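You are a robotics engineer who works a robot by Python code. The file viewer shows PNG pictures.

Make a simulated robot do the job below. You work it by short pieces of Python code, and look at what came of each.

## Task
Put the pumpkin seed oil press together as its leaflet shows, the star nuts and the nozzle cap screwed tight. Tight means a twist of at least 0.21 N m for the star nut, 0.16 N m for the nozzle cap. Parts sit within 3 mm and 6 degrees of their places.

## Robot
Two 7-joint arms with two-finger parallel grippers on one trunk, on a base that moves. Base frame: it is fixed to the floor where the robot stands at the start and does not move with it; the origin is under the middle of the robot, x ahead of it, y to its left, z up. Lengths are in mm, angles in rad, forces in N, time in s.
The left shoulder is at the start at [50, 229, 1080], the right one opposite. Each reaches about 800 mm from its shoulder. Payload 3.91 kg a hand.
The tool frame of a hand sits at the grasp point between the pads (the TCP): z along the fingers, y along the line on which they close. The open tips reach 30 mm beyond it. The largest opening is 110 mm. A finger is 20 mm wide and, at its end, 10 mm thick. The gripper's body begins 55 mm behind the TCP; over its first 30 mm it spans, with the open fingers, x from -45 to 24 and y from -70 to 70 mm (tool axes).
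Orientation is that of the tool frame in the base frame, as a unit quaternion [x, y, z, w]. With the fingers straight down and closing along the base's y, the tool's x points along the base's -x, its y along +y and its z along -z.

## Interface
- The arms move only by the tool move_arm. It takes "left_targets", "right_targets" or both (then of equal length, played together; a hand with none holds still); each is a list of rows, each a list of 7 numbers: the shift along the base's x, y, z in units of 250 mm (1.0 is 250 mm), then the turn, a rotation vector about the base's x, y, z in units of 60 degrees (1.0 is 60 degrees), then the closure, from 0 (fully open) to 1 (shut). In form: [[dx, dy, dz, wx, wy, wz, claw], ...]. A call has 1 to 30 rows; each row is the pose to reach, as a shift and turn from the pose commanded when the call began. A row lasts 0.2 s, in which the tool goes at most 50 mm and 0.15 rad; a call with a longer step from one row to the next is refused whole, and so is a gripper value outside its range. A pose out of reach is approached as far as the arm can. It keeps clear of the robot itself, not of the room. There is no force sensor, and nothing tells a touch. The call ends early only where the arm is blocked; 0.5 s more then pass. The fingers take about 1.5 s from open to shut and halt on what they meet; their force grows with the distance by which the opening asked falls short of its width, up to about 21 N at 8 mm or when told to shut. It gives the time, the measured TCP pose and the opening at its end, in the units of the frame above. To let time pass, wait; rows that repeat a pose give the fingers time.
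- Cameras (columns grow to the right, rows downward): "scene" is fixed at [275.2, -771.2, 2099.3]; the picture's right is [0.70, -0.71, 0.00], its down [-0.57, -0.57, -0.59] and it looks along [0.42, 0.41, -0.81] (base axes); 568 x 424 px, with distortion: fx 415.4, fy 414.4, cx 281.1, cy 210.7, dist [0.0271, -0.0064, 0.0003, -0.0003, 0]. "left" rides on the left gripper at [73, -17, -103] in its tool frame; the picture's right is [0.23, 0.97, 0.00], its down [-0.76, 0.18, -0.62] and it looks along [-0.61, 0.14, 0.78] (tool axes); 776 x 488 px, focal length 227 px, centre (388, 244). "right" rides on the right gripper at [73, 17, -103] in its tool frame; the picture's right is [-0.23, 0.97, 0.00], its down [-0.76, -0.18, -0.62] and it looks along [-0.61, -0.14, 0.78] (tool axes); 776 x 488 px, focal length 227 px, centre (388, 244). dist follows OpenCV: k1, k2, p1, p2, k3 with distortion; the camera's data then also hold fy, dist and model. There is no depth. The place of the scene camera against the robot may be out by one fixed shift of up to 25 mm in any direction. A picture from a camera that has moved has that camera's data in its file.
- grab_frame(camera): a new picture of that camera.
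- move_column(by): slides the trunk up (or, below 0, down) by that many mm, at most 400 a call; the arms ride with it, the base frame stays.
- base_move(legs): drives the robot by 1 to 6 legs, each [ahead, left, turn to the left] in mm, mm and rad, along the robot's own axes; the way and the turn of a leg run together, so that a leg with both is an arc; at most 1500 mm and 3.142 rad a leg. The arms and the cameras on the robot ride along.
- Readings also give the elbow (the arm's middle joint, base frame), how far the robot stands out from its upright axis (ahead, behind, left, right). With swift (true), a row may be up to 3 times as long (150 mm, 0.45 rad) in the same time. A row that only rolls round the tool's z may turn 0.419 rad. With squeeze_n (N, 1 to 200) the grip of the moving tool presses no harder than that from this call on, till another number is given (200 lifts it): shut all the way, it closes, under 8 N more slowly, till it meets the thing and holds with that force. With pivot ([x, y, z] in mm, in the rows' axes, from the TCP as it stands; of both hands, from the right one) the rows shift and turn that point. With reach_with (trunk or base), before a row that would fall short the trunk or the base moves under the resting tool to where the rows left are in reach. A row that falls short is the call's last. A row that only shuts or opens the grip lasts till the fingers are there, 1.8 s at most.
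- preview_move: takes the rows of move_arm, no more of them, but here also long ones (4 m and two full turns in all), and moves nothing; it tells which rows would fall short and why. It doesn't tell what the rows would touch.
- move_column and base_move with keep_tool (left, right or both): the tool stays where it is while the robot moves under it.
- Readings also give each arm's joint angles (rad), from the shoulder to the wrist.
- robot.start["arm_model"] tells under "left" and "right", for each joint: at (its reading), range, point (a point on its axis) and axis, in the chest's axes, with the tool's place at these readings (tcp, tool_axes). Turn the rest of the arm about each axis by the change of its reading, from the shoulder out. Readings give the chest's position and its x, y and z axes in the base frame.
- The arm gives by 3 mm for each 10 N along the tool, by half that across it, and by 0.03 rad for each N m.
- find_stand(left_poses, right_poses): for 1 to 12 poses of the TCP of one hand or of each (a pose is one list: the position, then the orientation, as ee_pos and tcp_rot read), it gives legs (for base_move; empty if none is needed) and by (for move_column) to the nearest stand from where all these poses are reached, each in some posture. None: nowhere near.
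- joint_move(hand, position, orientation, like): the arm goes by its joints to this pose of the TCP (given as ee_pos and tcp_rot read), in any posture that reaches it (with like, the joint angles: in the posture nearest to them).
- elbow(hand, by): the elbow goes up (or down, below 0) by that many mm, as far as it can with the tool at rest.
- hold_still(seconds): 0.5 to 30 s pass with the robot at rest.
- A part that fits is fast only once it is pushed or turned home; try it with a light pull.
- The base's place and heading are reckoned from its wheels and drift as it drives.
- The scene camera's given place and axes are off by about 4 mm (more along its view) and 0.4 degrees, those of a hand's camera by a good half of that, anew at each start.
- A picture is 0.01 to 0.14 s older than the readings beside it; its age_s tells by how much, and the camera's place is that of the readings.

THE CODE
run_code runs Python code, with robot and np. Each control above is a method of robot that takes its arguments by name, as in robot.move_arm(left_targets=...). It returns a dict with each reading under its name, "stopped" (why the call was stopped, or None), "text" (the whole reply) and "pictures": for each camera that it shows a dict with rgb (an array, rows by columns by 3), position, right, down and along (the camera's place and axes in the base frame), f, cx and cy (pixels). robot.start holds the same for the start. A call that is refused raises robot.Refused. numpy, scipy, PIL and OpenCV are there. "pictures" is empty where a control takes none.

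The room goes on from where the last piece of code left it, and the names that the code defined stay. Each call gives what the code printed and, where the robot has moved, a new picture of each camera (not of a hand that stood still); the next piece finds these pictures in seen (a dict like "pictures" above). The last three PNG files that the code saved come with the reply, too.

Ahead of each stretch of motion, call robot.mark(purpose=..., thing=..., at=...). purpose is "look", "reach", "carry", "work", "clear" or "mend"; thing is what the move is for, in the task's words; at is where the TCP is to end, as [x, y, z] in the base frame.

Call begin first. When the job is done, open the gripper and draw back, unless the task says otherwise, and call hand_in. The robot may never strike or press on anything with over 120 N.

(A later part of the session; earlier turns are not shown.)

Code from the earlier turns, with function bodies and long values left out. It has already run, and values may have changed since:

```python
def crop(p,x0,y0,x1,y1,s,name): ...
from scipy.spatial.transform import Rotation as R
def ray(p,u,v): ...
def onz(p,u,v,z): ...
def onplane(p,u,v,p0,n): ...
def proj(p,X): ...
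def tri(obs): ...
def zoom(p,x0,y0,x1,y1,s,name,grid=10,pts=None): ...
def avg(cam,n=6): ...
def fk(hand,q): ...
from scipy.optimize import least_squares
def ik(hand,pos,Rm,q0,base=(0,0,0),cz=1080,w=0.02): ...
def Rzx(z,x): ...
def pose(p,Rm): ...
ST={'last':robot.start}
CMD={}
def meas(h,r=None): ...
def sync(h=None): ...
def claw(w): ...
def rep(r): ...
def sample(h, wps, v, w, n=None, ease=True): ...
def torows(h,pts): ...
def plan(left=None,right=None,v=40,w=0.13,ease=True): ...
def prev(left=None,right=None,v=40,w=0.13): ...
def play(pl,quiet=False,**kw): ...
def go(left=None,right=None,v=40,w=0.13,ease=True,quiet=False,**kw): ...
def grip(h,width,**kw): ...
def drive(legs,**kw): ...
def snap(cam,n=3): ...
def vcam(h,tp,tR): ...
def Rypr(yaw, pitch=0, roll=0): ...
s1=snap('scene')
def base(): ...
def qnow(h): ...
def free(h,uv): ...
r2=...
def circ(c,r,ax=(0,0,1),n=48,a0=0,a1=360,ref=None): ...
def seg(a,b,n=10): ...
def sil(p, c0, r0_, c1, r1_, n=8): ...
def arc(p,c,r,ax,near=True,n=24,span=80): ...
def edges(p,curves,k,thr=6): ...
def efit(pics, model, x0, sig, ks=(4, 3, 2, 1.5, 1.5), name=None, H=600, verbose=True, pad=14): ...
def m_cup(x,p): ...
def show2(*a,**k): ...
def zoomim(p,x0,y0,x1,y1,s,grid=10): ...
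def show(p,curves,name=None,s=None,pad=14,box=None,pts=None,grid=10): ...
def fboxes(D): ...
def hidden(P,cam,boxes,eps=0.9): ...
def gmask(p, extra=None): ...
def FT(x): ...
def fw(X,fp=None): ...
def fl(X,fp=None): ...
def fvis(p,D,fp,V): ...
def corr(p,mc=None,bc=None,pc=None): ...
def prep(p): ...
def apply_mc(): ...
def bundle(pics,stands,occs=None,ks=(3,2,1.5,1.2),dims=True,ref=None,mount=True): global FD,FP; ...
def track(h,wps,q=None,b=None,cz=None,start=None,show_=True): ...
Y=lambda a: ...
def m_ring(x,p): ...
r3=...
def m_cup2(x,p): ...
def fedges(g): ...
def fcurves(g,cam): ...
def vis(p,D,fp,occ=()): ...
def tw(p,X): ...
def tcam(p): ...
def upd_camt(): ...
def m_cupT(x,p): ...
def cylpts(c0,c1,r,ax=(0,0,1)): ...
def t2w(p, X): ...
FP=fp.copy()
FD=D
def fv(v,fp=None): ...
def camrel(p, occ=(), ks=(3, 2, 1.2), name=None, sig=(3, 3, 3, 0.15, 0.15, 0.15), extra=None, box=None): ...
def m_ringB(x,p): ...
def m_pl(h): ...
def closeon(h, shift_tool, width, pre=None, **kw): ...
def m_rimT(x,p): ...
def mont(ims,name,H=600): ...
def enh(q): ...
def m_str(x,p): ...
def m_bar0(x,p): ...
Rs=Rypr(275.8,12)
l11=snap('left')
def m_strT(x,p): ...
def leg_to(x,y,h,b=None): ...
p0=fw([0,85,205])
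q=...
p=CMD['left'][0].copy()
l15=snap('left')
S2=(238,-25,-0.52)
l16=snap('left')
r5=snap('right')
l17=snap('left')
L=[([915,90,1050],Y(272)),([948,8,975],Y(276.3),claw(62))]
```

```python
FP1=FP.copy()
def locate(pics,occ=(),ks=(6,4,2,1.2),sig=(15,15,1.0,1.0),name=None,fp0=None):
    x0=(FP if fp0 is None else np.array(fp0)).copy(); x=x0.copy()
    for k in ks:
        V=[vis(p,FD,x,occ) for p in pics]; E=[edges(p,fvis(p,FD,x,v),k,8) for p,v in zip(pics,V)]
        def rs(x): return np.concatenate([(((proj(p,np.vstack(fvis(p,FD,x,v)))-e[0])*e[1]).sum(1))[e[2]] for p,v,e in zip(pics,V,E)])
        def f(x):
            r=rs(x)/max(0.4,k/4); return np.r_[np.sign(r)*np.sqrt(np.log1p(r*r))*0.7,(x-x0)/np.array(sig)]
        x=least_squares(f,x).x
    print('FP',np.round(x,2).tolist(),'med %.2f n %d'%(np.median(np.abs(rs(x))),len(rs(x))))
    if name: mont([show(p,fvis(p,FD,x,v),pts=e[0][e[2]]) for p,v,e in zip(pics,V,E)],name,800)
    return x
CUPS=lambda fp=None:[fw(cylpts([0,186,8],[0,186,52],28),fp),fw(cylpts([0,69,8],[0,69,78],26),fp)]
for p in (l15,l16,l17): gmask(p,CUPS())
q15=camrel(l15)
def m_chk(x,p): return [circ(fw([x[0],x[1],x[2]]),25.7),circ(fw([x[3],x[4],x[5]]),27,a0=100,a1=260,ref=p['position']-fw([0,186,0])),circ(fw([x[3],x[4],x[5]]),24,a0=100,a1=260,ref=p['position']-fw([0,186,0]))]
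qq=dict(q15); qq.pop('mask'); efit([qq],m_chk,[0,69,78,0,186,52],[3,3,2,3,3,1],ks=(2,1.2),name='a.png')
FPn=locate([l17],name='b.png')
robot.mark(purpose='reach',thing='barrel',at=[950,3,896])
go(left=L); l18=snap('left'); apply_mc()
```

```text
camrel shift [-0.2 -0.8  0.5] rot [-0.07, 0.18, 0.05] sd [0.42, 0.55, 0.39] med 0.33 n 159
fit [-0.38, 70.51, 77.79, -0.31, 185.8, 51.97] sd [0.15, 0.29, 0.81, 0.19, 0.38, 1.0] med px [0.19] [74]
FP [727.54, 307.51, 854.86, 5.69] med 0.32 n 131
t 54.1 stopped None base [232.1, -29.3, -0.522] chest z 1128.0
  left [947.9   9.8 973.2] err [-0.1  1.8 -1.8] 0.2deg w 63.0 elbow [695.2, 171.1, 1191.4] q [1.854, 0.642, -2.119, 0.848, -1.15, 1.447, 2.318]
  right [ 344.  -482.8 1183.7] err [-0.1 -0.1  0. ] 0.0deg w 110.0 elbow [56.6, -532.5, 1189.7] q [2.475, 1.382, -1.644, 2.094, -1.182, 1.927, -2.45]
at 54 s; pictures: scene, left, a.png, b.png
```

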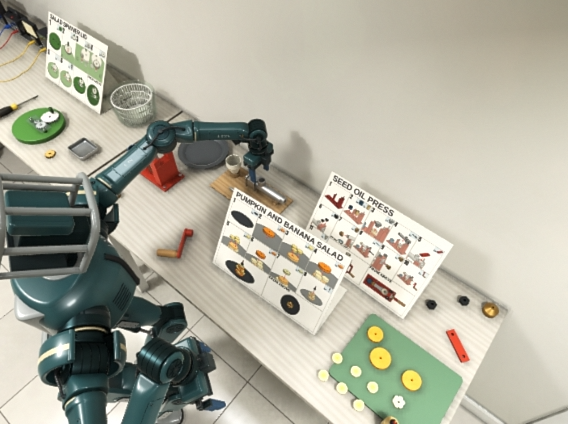

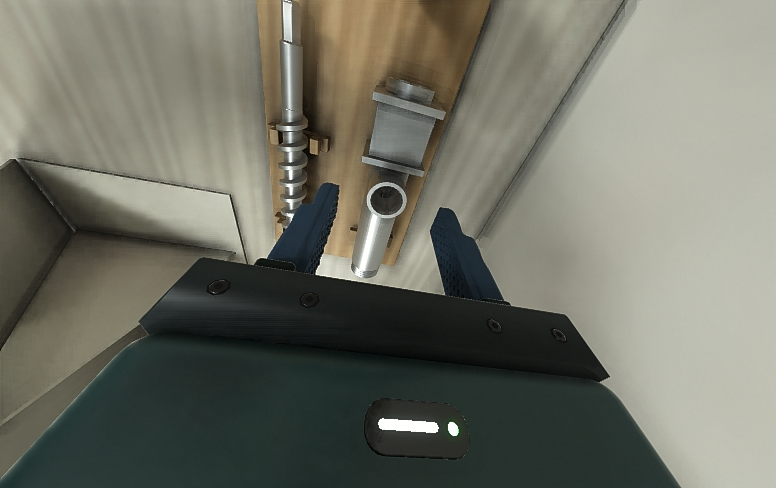

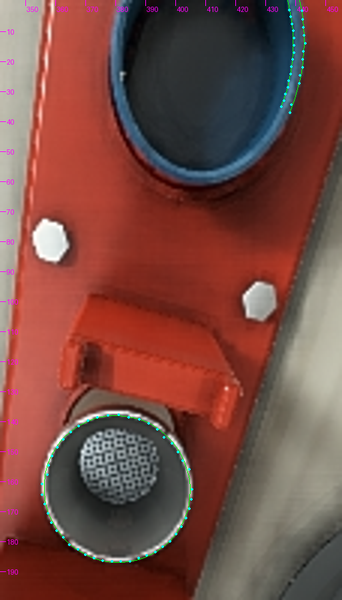

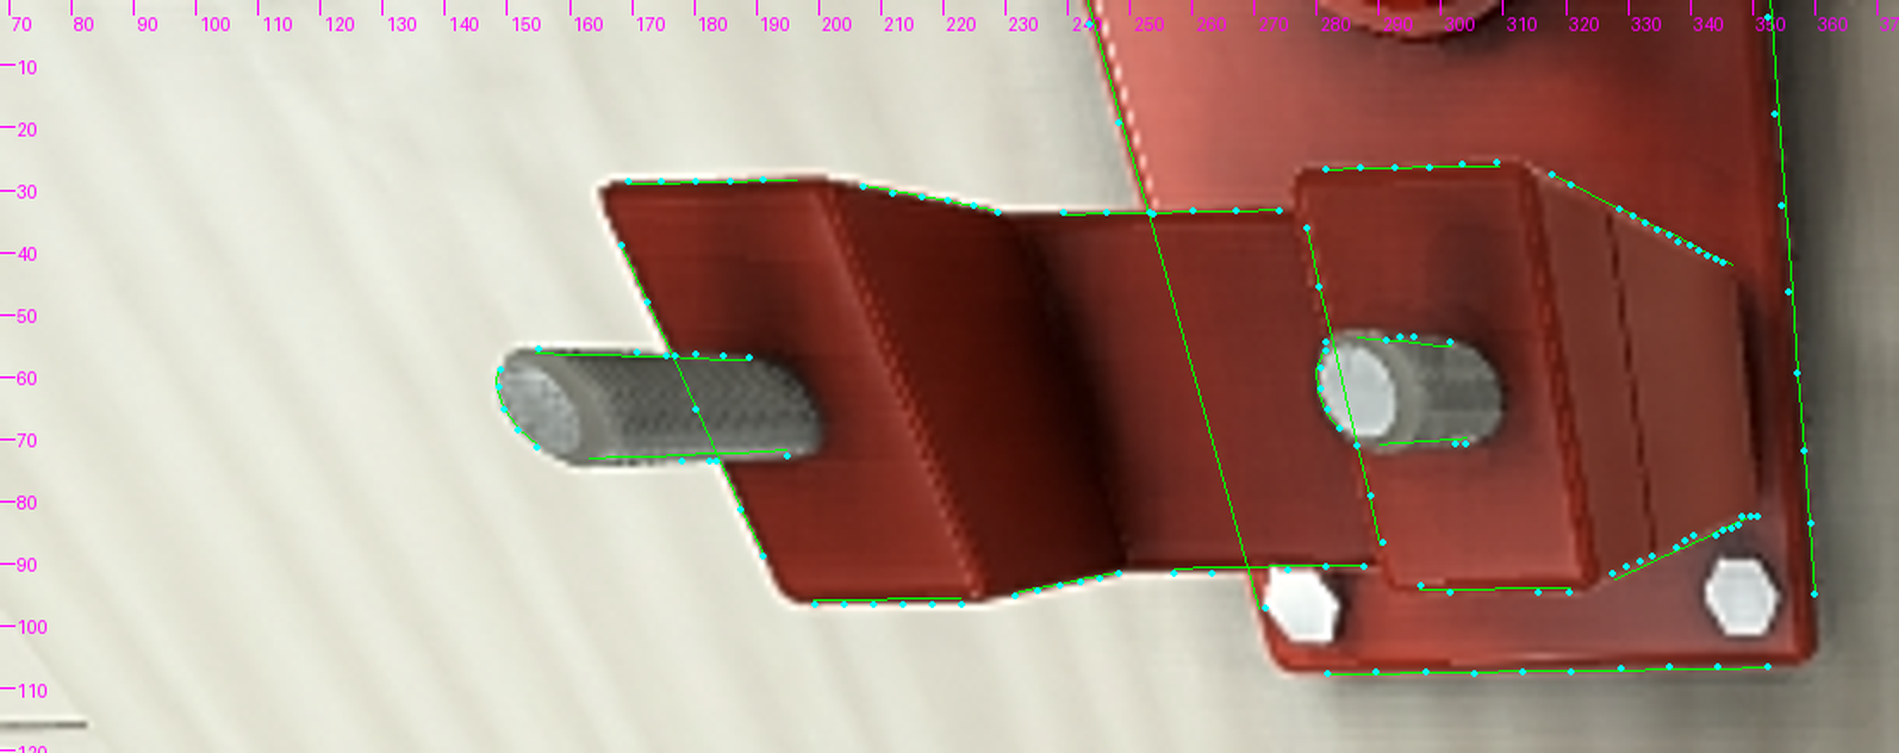

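```python
FP=FPn.copy()
zoom(l18,335,60,465,290,5,'a.png'); zoom(l11,540,130,776,340,6,'b.png'); zoom(l18,255,0,345,240,4.5,'c.png')
```

```text
at 54 s; pictures: a.png, b.png, c.png
```

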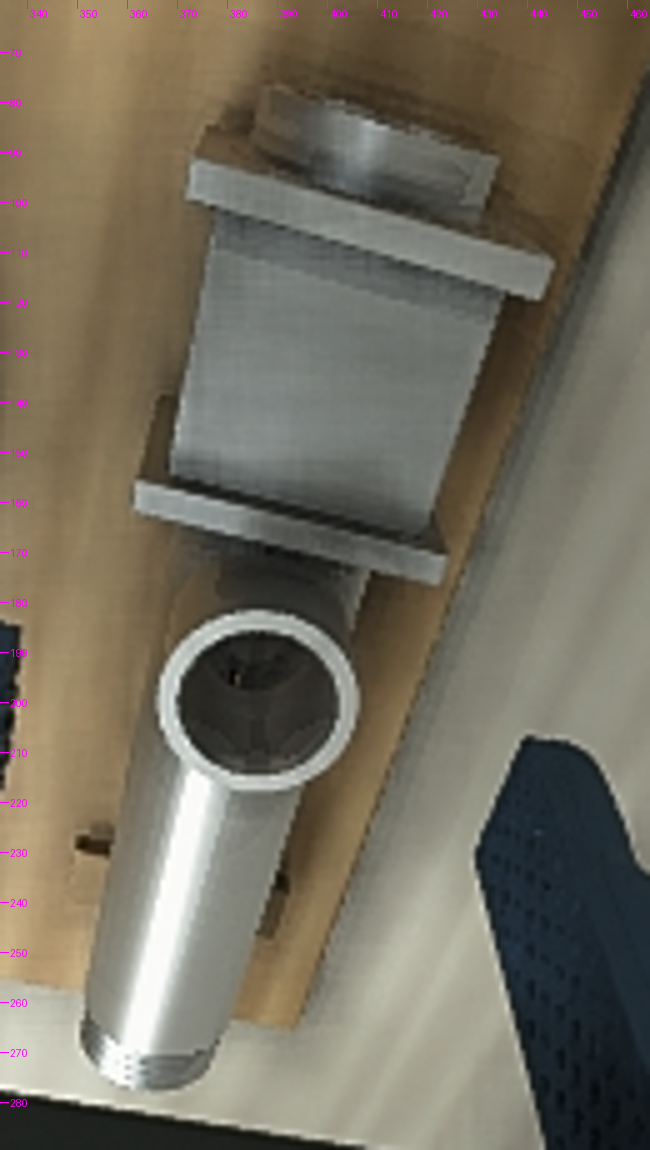

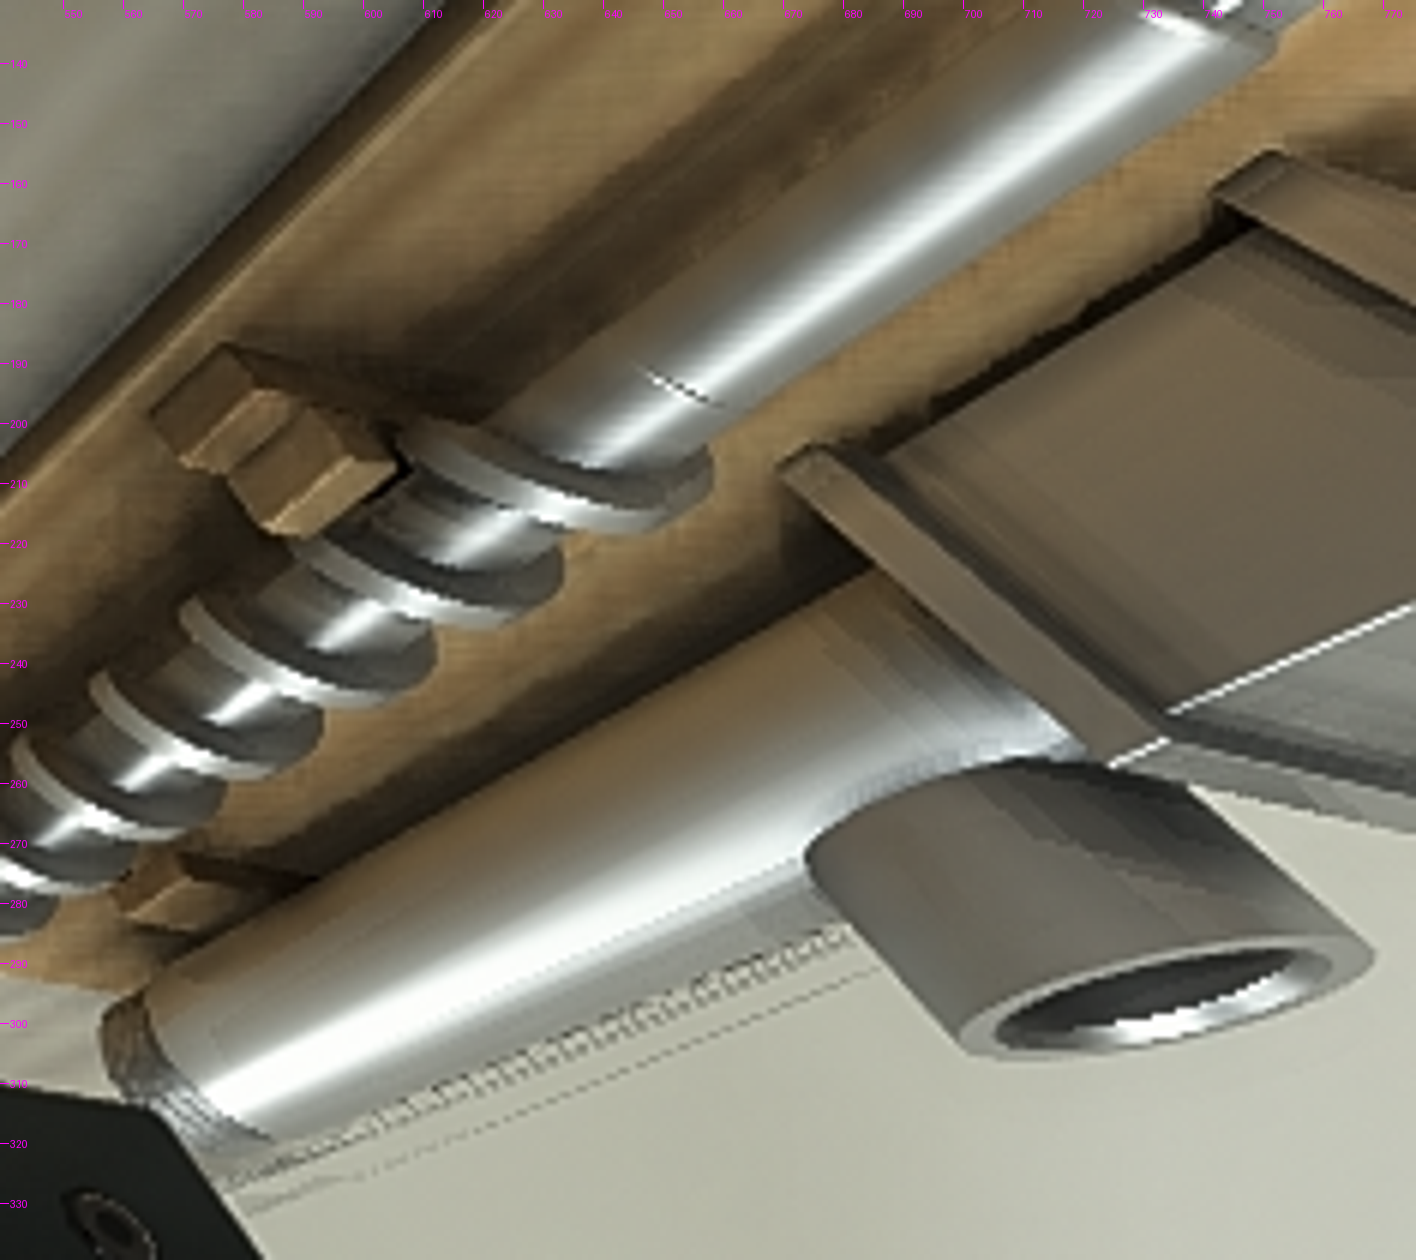

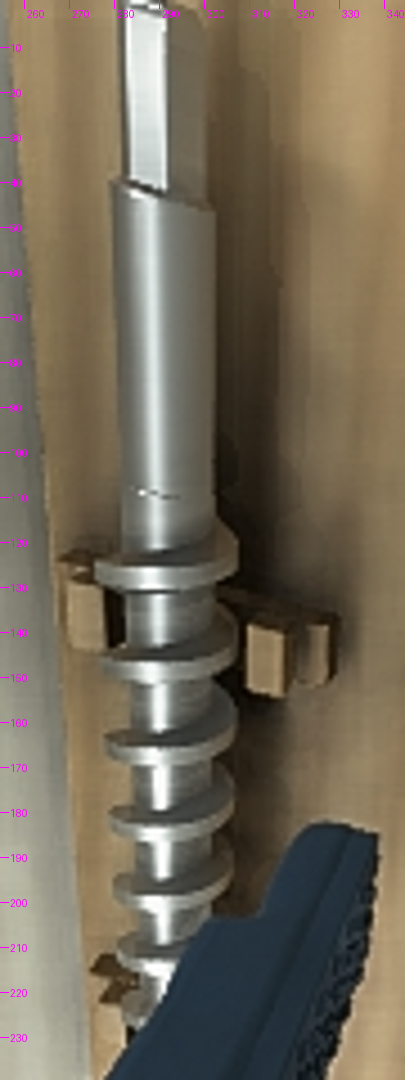

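```python
BK=['g','ft','fw','ftop','bw','bt','pu','pr','pri','ph','tr','se','sr','ne','fb']
BD=dict(g=17.5,ft=4,fw=24,ftop=22,bw=20,bt=20,pu=41,pr=14.5,pri=12,ph=38,tr=17,se=-29,sr=17,ne=152,fb=-22)
def bT(x): return R.from_euler('zxy',[x[3],0,0],degrees=True).as_matrix()@R.from_euler('xy',[x[4],x[5]],degrees=True).as_matrix(),np.array(x[:3],float)
def bcurves(g,cam,kind):
    pp={'position':cam}; C=[]
    def S(a,b,n): C.append(seg(a,b,n+2)[1:-1])
    top=[0,g['pu'],g['ph']]
    C+=[circ(top,g['pr'],n=30),circ(top,g['pri'],n=30)]
    if kind=='top':
        for s in (-1,1):
            for u in (-g['g']-g['ft'],-g['g'],g['g']+g['ft']): S((s*2,u,g['ftop']),(s*g['fw'],u,g['ftop']),5)
            S((s*g['bw'],-g['g']+4,g['bt']),(s*g['bw'],g['g'],g['bt']),10)
            for u in (-g['g']-g['ft'],g['g']): S((s*g['fw'],u,g['ftop']),(s*g['fw'],u+g['ft'],g['ftop']),3)
        C+=sil(pp,[0,g['pu']+40,0],g['tr'],[0,g['ne']-22,0],g['tr'],10)
    if kind=='side':
        s=np.sign(cam[0])
        C+=sil(pp,[0,g['pu']+25,0],g['tr'],[0,g['ne']-22,0],g['tr'],10)
        C+=sil(pp,[0,g['pu'],22],g['pr'],top,g['pr'],5)
        S((s*g['bw'],-8,g['bt']),(s*g['bw'],g['g']-3,g['bt']),6)
        for u in (g['g'],g['g']+g['ft']): S((s*g['fw'],u,g['fb']),(s*g['fw'],u,g['ftop']),8)
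        S((s*g['fw'],g['g'],g['ftop']),(s*g['fw'],g['g']+g['ft'],g['ftop']),3);S((s*g['fw'],g['g'],g['fb']),(s*g['fw'],g['g']+g['ft'],g['fb']),3)
        S((s*g['fw'],-g['g'],g['fb']),(s*g['fw'],-g['g'],0),5)
    return C
def m_barrel(x,p):
    g=dict(BD); 
    if len(x)>6: g.update(zip(BK,x[6:]))
    Rb,t=bT(x); cam=(p['position']-t)@Rb
    return [c@Rb.T+t for c in bcurves(g,cam,p.get('kind','top'))]
a=dict(l18); b=dict(l11); b['kind']='side'; b['position']=b['position']+np.array([-0.5,-0.9,0])
print(tri([(a,386.4,199.5),(b,734,295)]),tri([(a,361.5,161),(b,724,257)]),tri([(a,361.5,155.3),(b,734,252.5)]))
print([onz(a,*uv,904) for uv in [(373.5,91),(445.3,111),(372,99),(442.5,119.3),(361.5,155.3),(423.7,170.5),(361.5,161),(422,176.3)]])
x0=np.r_[945.5,45,882,186.3,0,0,[BD[k] for k in BK]]
mont([show(p,m_barrel(x0,p)) for p in (a,b)],'a.png',800)
```

```text
(array([947.7,   4.6, 921.2]), [1.6, 1.6]) (array([922.5,  20.3, 907. ]), [1.0, 1.0]) (array([921.4,  24.7, 907.3]), [1.4, 1.4])
[array([917.9,  62.9, 904. ]), array([965.8,  68.4, 904. ]), array([918.2,  58.5, 904. ]), array([966.4,  63.4, 904. ]), array([921.3,  22.2, 904. ]), array([969.5,  27.3, 904. ]), array([922.4,  18.2, 904. ]), array([970.2,  22.6, 904. ])]
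at 54 s; pictures: a.png
```

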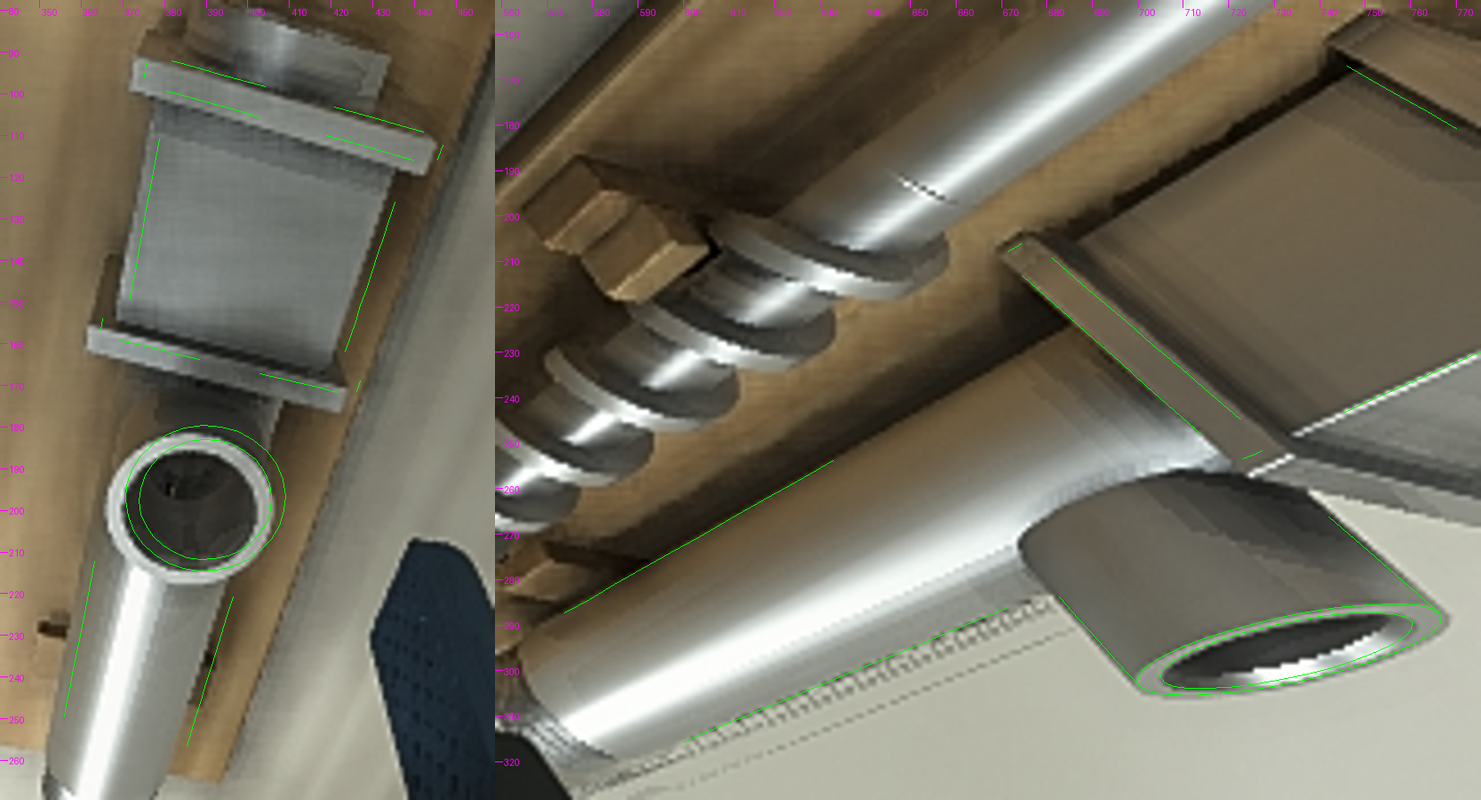

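```python
def m_b2(x,p):
    C=m_barrel(x[:-3],p)
    return [c+x[-3:] for c in C] if p.get('kind')=='side' else C
x0=np.r_[943.7,43.3,882,186.3,0,0,[BD[k] for k in BK],1.5,1.5,0]; x0[6+2]=24; x0[6+3]=23
sg=np.r_[3,3,3,1,.3,.3,[1.5]*len(BK),1.5,1.5,1]
xB=efit([a,b],m_b2,x0,sg,ks=(2.5,2,1.5,1.2),name='a.png',H=800)
BD.update(zip(BK,xB[6:-3])); print({k:round(float(v),1) for k,v in BD.items()})
Rb,t=bT(xB); print('nozzle end u',[( (onz(r2,667,36.5,t[2])-t)@Rb)], 'stub end',(onz(a,434,91,t[2]+8)-t)@Rb,(onz(a,410,82,t[2]+17)-t)@Rb)
```

```text
fit [943.72, 43.31, 883.45, 185.69, 0.2, -0.02, 17.75, 4.73, 23.94, 23.35, 19.96, 19.42, 41.68, 15.06, 12.15, 38.08, 17.2, -29.0, 17.0, 152.0, -24.2, 2.19, 2.27, -1.3] sd [0.15, 0.21, 1.06, 0.07, 0.14, 0.15, 0.11, 0.09, 0.17, 0.31, 0.14, 0.31, 0.24, 0.09, 0.09, 0.26, 0.12, 1.5, 1.5, 1.5, 0.37, 1.27, 0.19, 0.5] med px [0.14, 0.1] [141, 110]
{'g': 17.8, 'ft': 4.7, 'fw': 23.9, 'ftop': 23.4, 'bw': 20.0, 'bt': 19.4, 'pu': 41.7, 'pr': 15.1, 'pri': 12.2, 'ph': 38.1, 'tr': 17.2, 'se': -29.0, 'sr': 17.0, 'ne': 152.0, 'fb': -24.2}
nozzle end u [array([ -1.9, 152.9,  -0.5])] stub end [-15.5 -30.8   8.1] [  2.5 -31.9  17.1]
at 54 s; pictures: a.png
```

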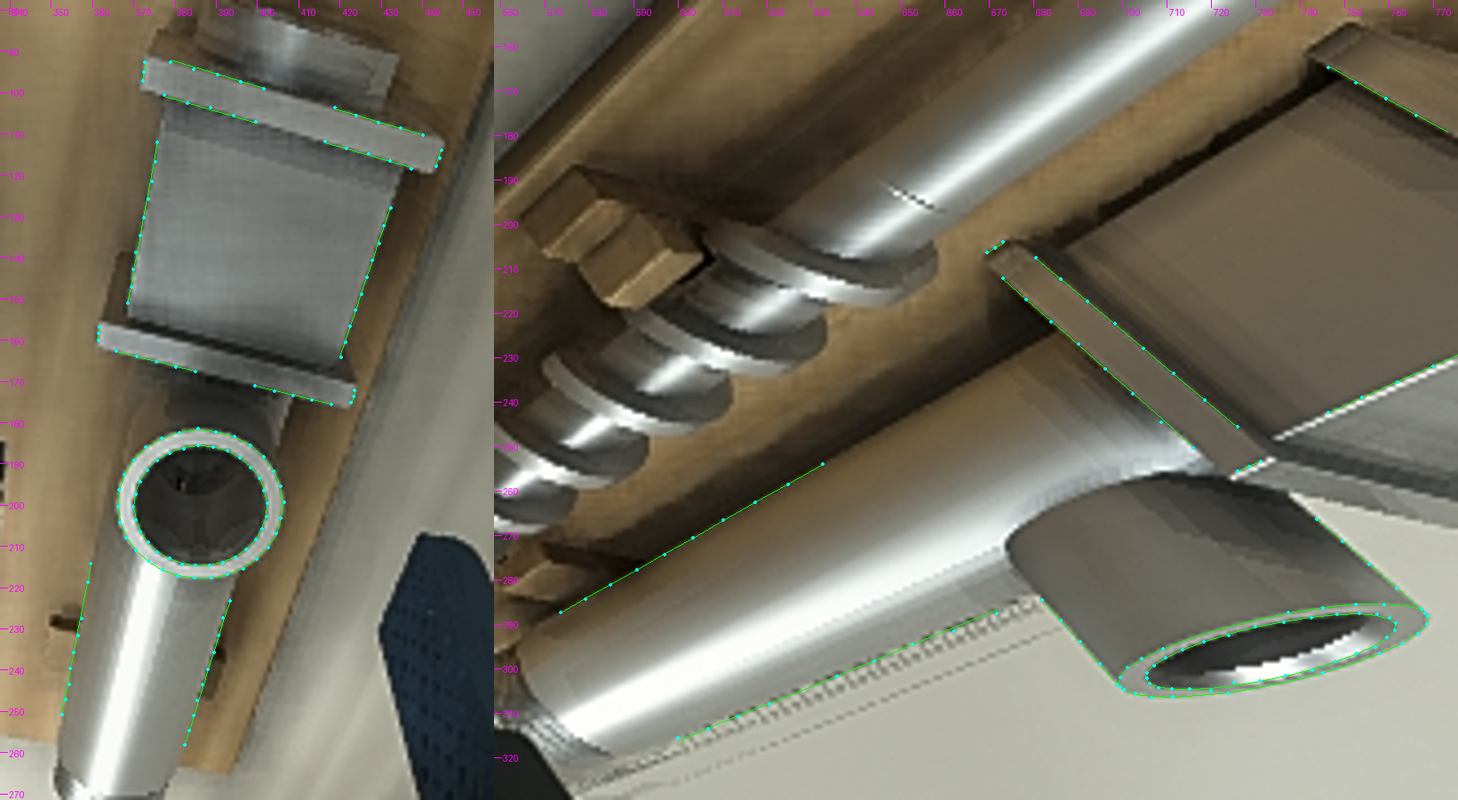

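```python
def w2t(p,X):
    c=tcam(p); Mc=np.array([c['right'],c['down'],c['along']]).T; Mw=np.array([p['right'],p['down'],p['along']]).T
    return c['position']+((np.array(X,float)-p['position'])@Mw)@Mc.T
def aim(p,X,Xt,Rn=None):
    # commanded TCP place that brings the world point X (as seen in p) to the tool point Xt
    h=p['cam']; p0,R0,_=CMD[h]; Rn=R0 if Rn is None else Rn
    return p0+p['tR']@w2t(p,X)-(Rn@R0.T@p['tR'])@np.array(Xt,float)
Gb=t+Rb@np.array([0,43,0]); Rg=Y(275.7)
tp=aim(l18,Gb,[0,0.75,14],Rg); print(tp)
robot.mark(purpose='reach',thing='barrel',at=list(tp))
go(left=[(tp+[0,0,35],Rg,claw(56)),(tp,Rg,claw(52))],v=22)
l19=snap('left'); apply_mc()
def bar_in_tool(p,x0,name=None,ks=(3,2,1.2),sig=(3,3,3,2,2,2)):
    # barrel pose in a frame that is the tool's with z up and y toward the nozzle
    q=dict(tcam(p)); A=np.array([[0,1,0],[-1,0,0],[0,0,-1.]]); A[0]=np.cross(A[1],A[2])
    for k in ('position','right','down','along'): q[k]=A@q[k]
    def m(x,pp):
        C=m_barrel(x,pp); return C[:-2]
    return efit([q],m,x0,sig,ks=ks,name=name,H=800),A
xt,A=bar_in_tool(l19,[0,-43,-14,0,0,0],'a.png')
```

```text
[949.3   0.7 899.4]
t 55.6 stopped None base [232.1, -29.3, -0.522] chest z 1128.0
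  left [949.2  -0.3 900.1] err [-0.1 -1.   0.7] 0.3deg w 53.0 elbow [704.4, 160.5, 1152.4] q [1.705, 0.607, -2.11, 0.801, -1.157, 1.325, 2.306]
  right [ 344.1 -482.9 1183.6] err [ 0.  -0.2 -0.1] 0.0deg w 110.0 elbow [56.6, -532.5, 1189.7] q [2.475, 1.382, -1.644, 2.094, -1.182, 1.927, -2.45]
fit [-0.04, -43.26, -13.76, -0.29, -0.06, -1.17] sd [0.18, 0.17, 0.21, 0.18, 0.31, 0.46] med px [0.27] [58]
at 56 s; pictures: scene, left, a.png
```

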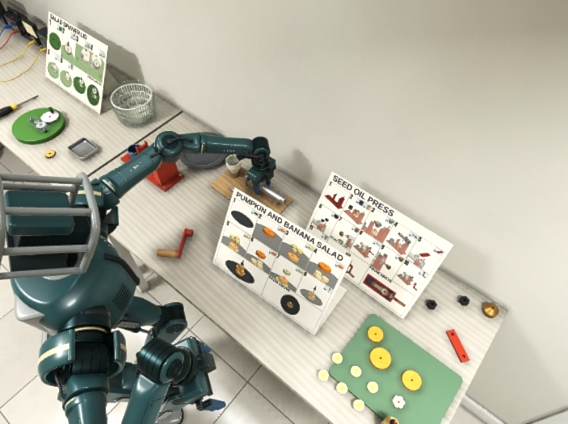

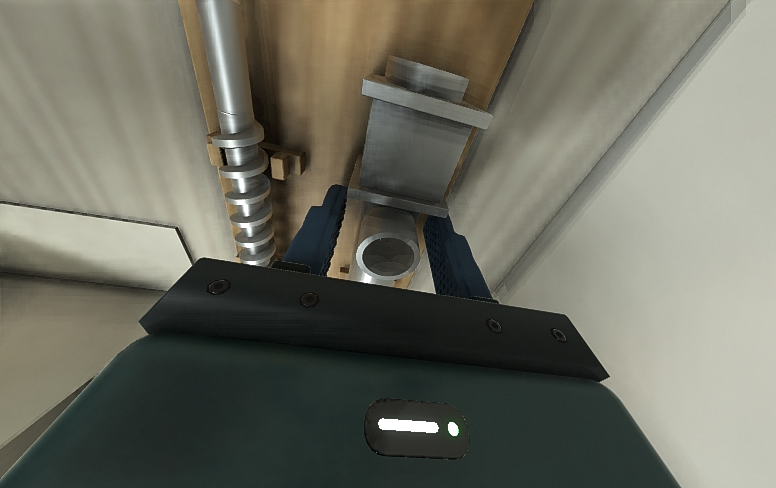

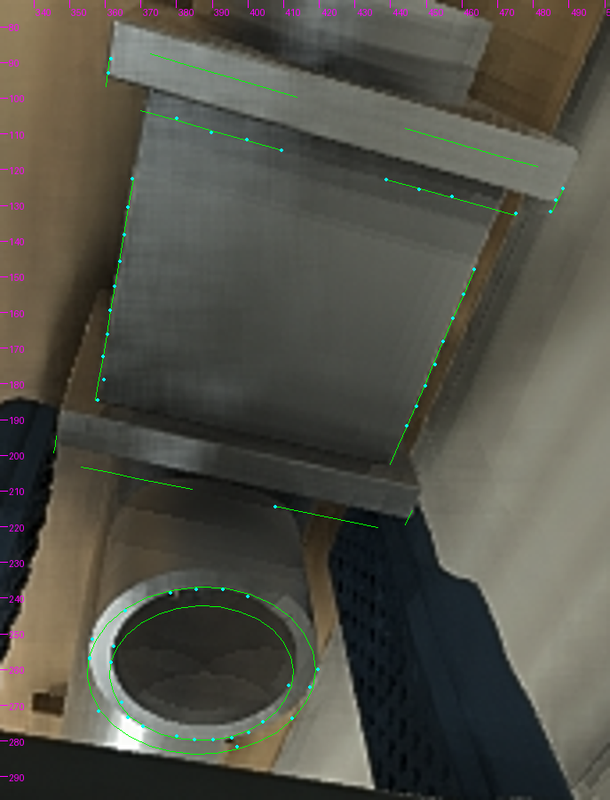

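```python
xt,A=bar_in_tool(l19,[0,-46.5,-14,0,0,0],ks=(4,3,2,1.2))
grip('left',20)
robot.mark(purpose='carry',thing='barrel',at=list(fw([0,46,141])))
p=CMD['left'][0].copy()
go(left=[(p+[0,0,25],None,None,12),(p+[-6,6,90],None)],v=30)
l20=snap('left'); apply_mc()
xt,A=bar_in_tool(l20,xt,'a.png',ks=(4,3,2,1.2))
L=[([900,90,1060],Y(258)),([840,190,1085],Y(195)),(fw([15,20,232]),Y(120)),(fw([0,46,215]),Y(95.7))]
r=prev(left=L,w=0.14)
```

```text
fit [-0.47, -45.55, -14.44, -0.07, -0.4, -0.07] sd [0.12, 0.11, 0.13, 0.12, 0.2, 0.29] med px [0.14] [106]
t 56.4 stopped None base [232.1, -29.3, -0.522] chest z 1128.0
  left [948.8  -0.  900.2] err [-0.5 -0.7  0.8] 0.3deg w 33.6 elbow [705.5, 158.9, 1153.3] q [1.707, 0.609, -2.112, 0.806, -1.159, 1.323, 2.307]
  right [ 344.1 -482.8 1183.7] err [ 0.  -0.1  0. ] 0.0deg w 110.0 elbow [56.6, -532.5, 1189.7] q [2.475, 1.382, -1.644, 2.094, -1.182, 1.927, -2.45]
t 58.8 stopped None base [232.1, -29.3, -0.522] chest z 1128.9
  left [943.8   7.9 989.1] err [ 0.5  1.2 -0.3] 0.3deg w 33.6 elbow [692.8, 176.3, 1195.2] q [1.88, 0.653, -2.093, 0.873, -1.169, 1.484, 2.33]
  right [ 345.8 -481.  1184.2] err [1.7 1.7 0.5] 0.0deg w 110.0 elbow [56.6, -532.5, 1189.7] q [2.475, 1.382, -1.644, 2.094, -1.182, 1.927, -2.45]
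fit [-0.73, -45.24, -16.41, 0.3, -0.85, -2.64] sd [0.12, 0.13, 0.16, 0.12, 0.25, 0.28] med px [0.16] [85]
26 rows: left hand would fall short: row 17, 18, 19, 20, 21, 22, 23, 24, 25, 26 (row 17: joint 6 at its end (1 is at the shoulder); short by 6.0 mm and 0.035 rad; another posture of the arm reaches the last pose; with reach_with the robot looks for a place from which the rows are in reach)
at 59 s; pictures: scene, left, a.png
```

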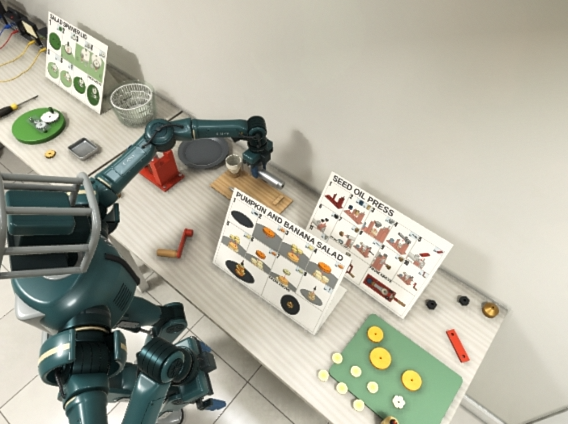

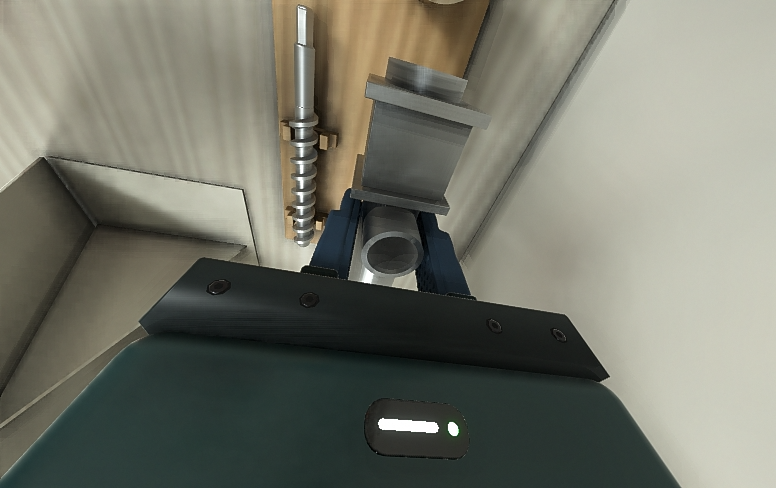

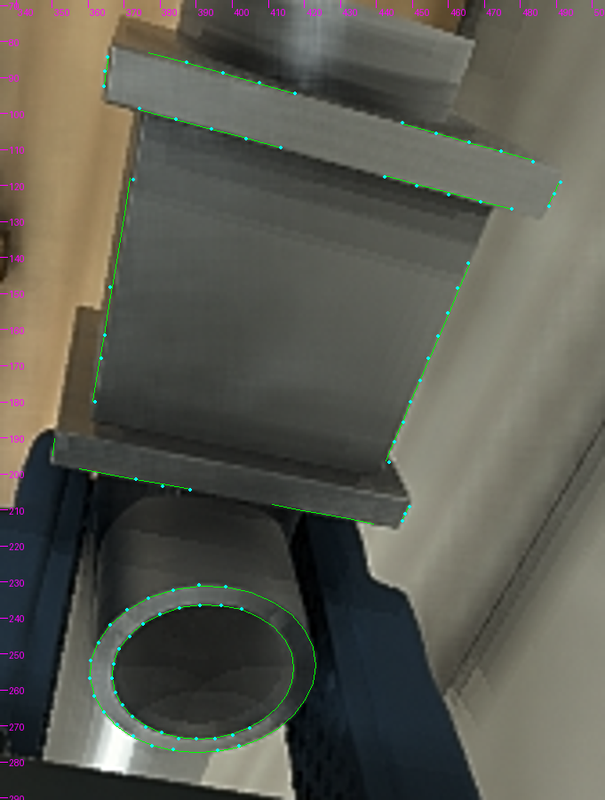

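```python
for z in (1072,1050,1000):
    L=[([900,90,min(z,1030)],Y(258)),([840,190,z-10],Y(195)),(fw([15,20,z-854]),Y(120)),(fw([0,46,z-854]),Y(95.7))]
    r=prev(left=L,w=0.14)
print(ST['last']['trunk travel left (down, up)'])
L=[([900,90,1040],Y(258)),([840,190,1072],Y(195)),(fw([15,20,220]),Y(120)),(fw([0,46,215]),Y(95.7)),(fw([0,46,143]),Y(95.7))]
for cz in (1130,1230):
    track('left',L,cz=cz)
```

```text
25 rows: every row is in reach
25 rows: every row is in reach
25 rows: every row is in reach
[-350.0, 153.0]
left [ 900.   90. 1040.] [2.1, 0.96, -2.1, 1.22, -1.27, 1.59, 2.07] err 0.0 elbow [ 659.6  270.2 1217.9]
left [ 840.  190. 1072.] [2.3, 1.31, -2.05, 1.51, -1.41, 1.81, 0.96] err 0.0 elbow [ 604.3  361.3 1187.4]
left [ 740.5  328.9 1074.9] [1.52, 1.83, -1.09, 1.76, -1.47, 1.98, -0.56] err 3.5 elbow [ 488.5  438.5 1142.5]
left [ 723.   353.3 1069.9] [1.53, 1.92, -1.13, 1.78, -1.47, 1.97, -1.06] err 0.0 elbow [ 462.4  446.  1141.7]
left [723.  353.3 997.9] [1.51, 1.99, -1.35, 1.86, -1.5, 1.72, -1.07] err 0.0 elbow [ 442.1  450.2 1141.3]
left [ 900.   90. 1040.] [1.93, 0.99, -2.14, 1.28, -1.3, 1.37, 2.09] err 0.0 elbow [ 667.3  272.7 1283.9]
left [ 840.  190. 1072.] [2.12, 1.38, -2.11, 1.6, -1.47, 1.57, 0.97] err 0.0 elbow [ 599.8  371.  1260.2]
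left [ 740.5  328.9 1074.9] [2.17, 1.93, -1.87, 1.86, -1.69, 1.89, -0.59] err 0.0 elbow [ 475.2  437.5 1173.7]
left [ 723.   353.3 1069.9] [2.14, 2.01, -1.81, 1.87, -1.72, 1.91, -1.09] err 0.0 elbow [ 451.9  441.3 1163.7]
left [723.  353.3 997.9] [2.12, 2.06, -2.01, 1.86, -1.79, 1.7, -1.11] err 0.0 elbow [ 437.5  441.9 1154.9]
at 59 s; pictures: scene
```

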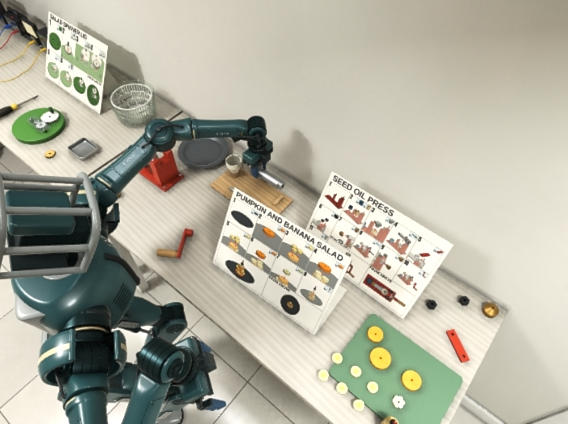

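```python
L=[([915,90,1040],Y(260)),([860,250,1066],Y(190)),(fw([85,95,212]),Y(105)),(fw([5,80,212]),Y(95.7)),(fw([0,48,208]),Y(95.7),None,25),(fw([0,45.5,192]),Y(95.7),None,15)]
r=prev(left=L,w=0.135)
if 'short' not in r['text']:
    go(left=L,w=0.135); l21=snap('left'); apply_mc()
    xt,A=bar_in_tool(l21,xt,'a.png',ks=(4,3,2,1.2))
```

```text
29 rows: every row is in reach
t 65.2 stopped None base [232.1, -29.3, -0.522] chest z 1133.2
  left [ 722.   353.8 1046.4] err [-1.   1.  -0.5] 0.1deg w 19.4 elbow [454.3, 455.6, 1155.2] q [1.424, 1.97, -1.147, 1.841, -1.436, 1.833, -1.052]
  right [ 343.5 -482.4 1184.2] err [-0.6  0.3  0.5] 0.0deg w 110.0 elbow [58.4, -533.4, 1188.6] q [2.459, 1.391, -1.637, 2.107, -1.189, 1.92, -2.45]
fit [-1.18, -47.09, -15.07, -0.5, -4.12, -0.65] sd [0.2, 0.26, 0.36, 0.16, 0.53, 0.57] med px [0.15] [34]
at 65 s; pictures: scene, left, a.png
```

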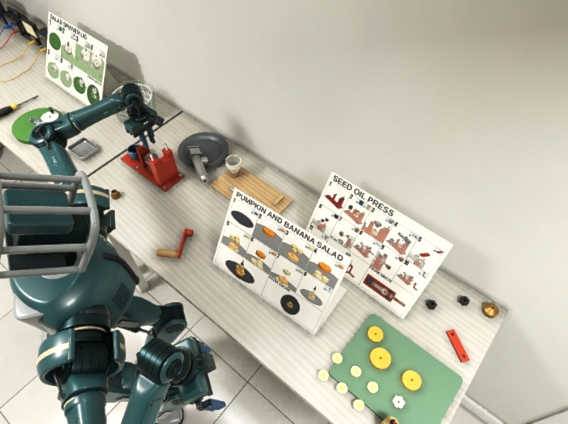

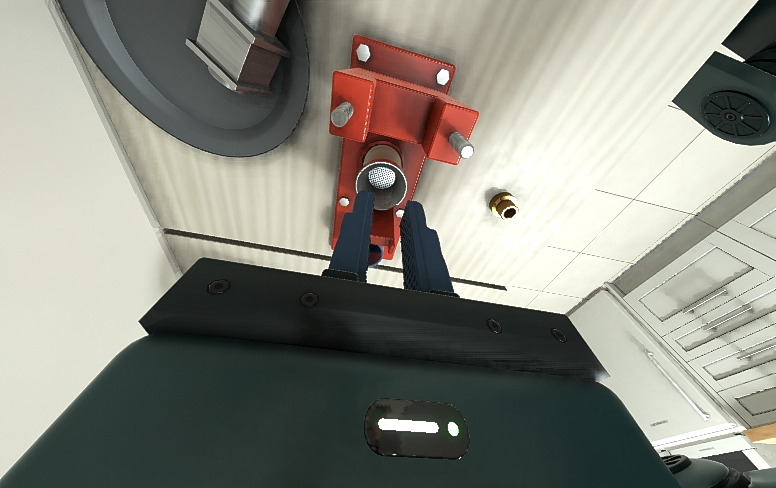

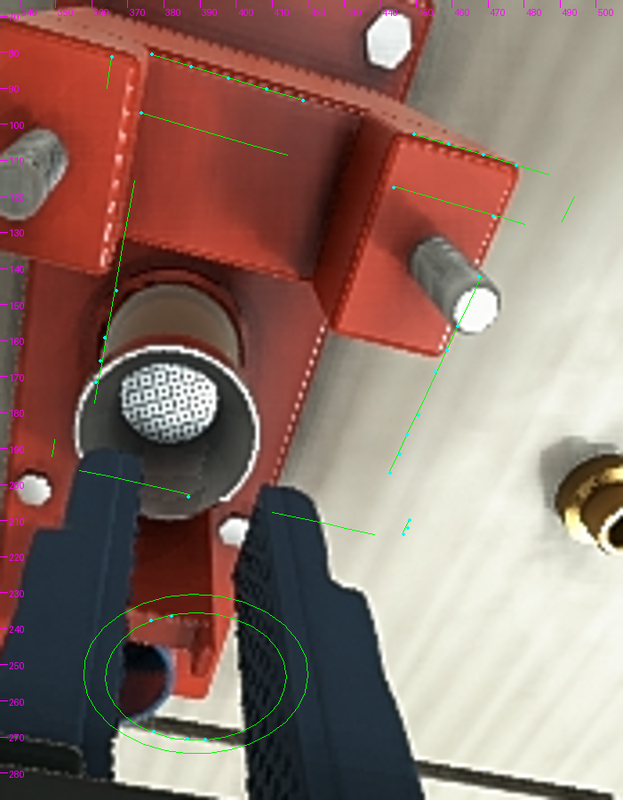

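```python
s2=snap('scene',10)
mont([zoomim(s1,165,115,265,205,9),zoomim(s2,165,115,265,205,9)],'a.png',850)
zoom(l21,50,0,330,170,5,'b.png')
print('hopper rim',tri([(r3,521,195),(r5,711,184)]))
gmask(l21,CUPS()); FPn=locate([l21],name='c.png')
```

```text
hopper rim (array([933.1, 147.1, 930.4]), [1.1, 1.1])
FP [726.74, 307.53, 854.03, 5.76] med 0.31 n 132
at 65 s; pictures: a.png, b.png, c.png
```

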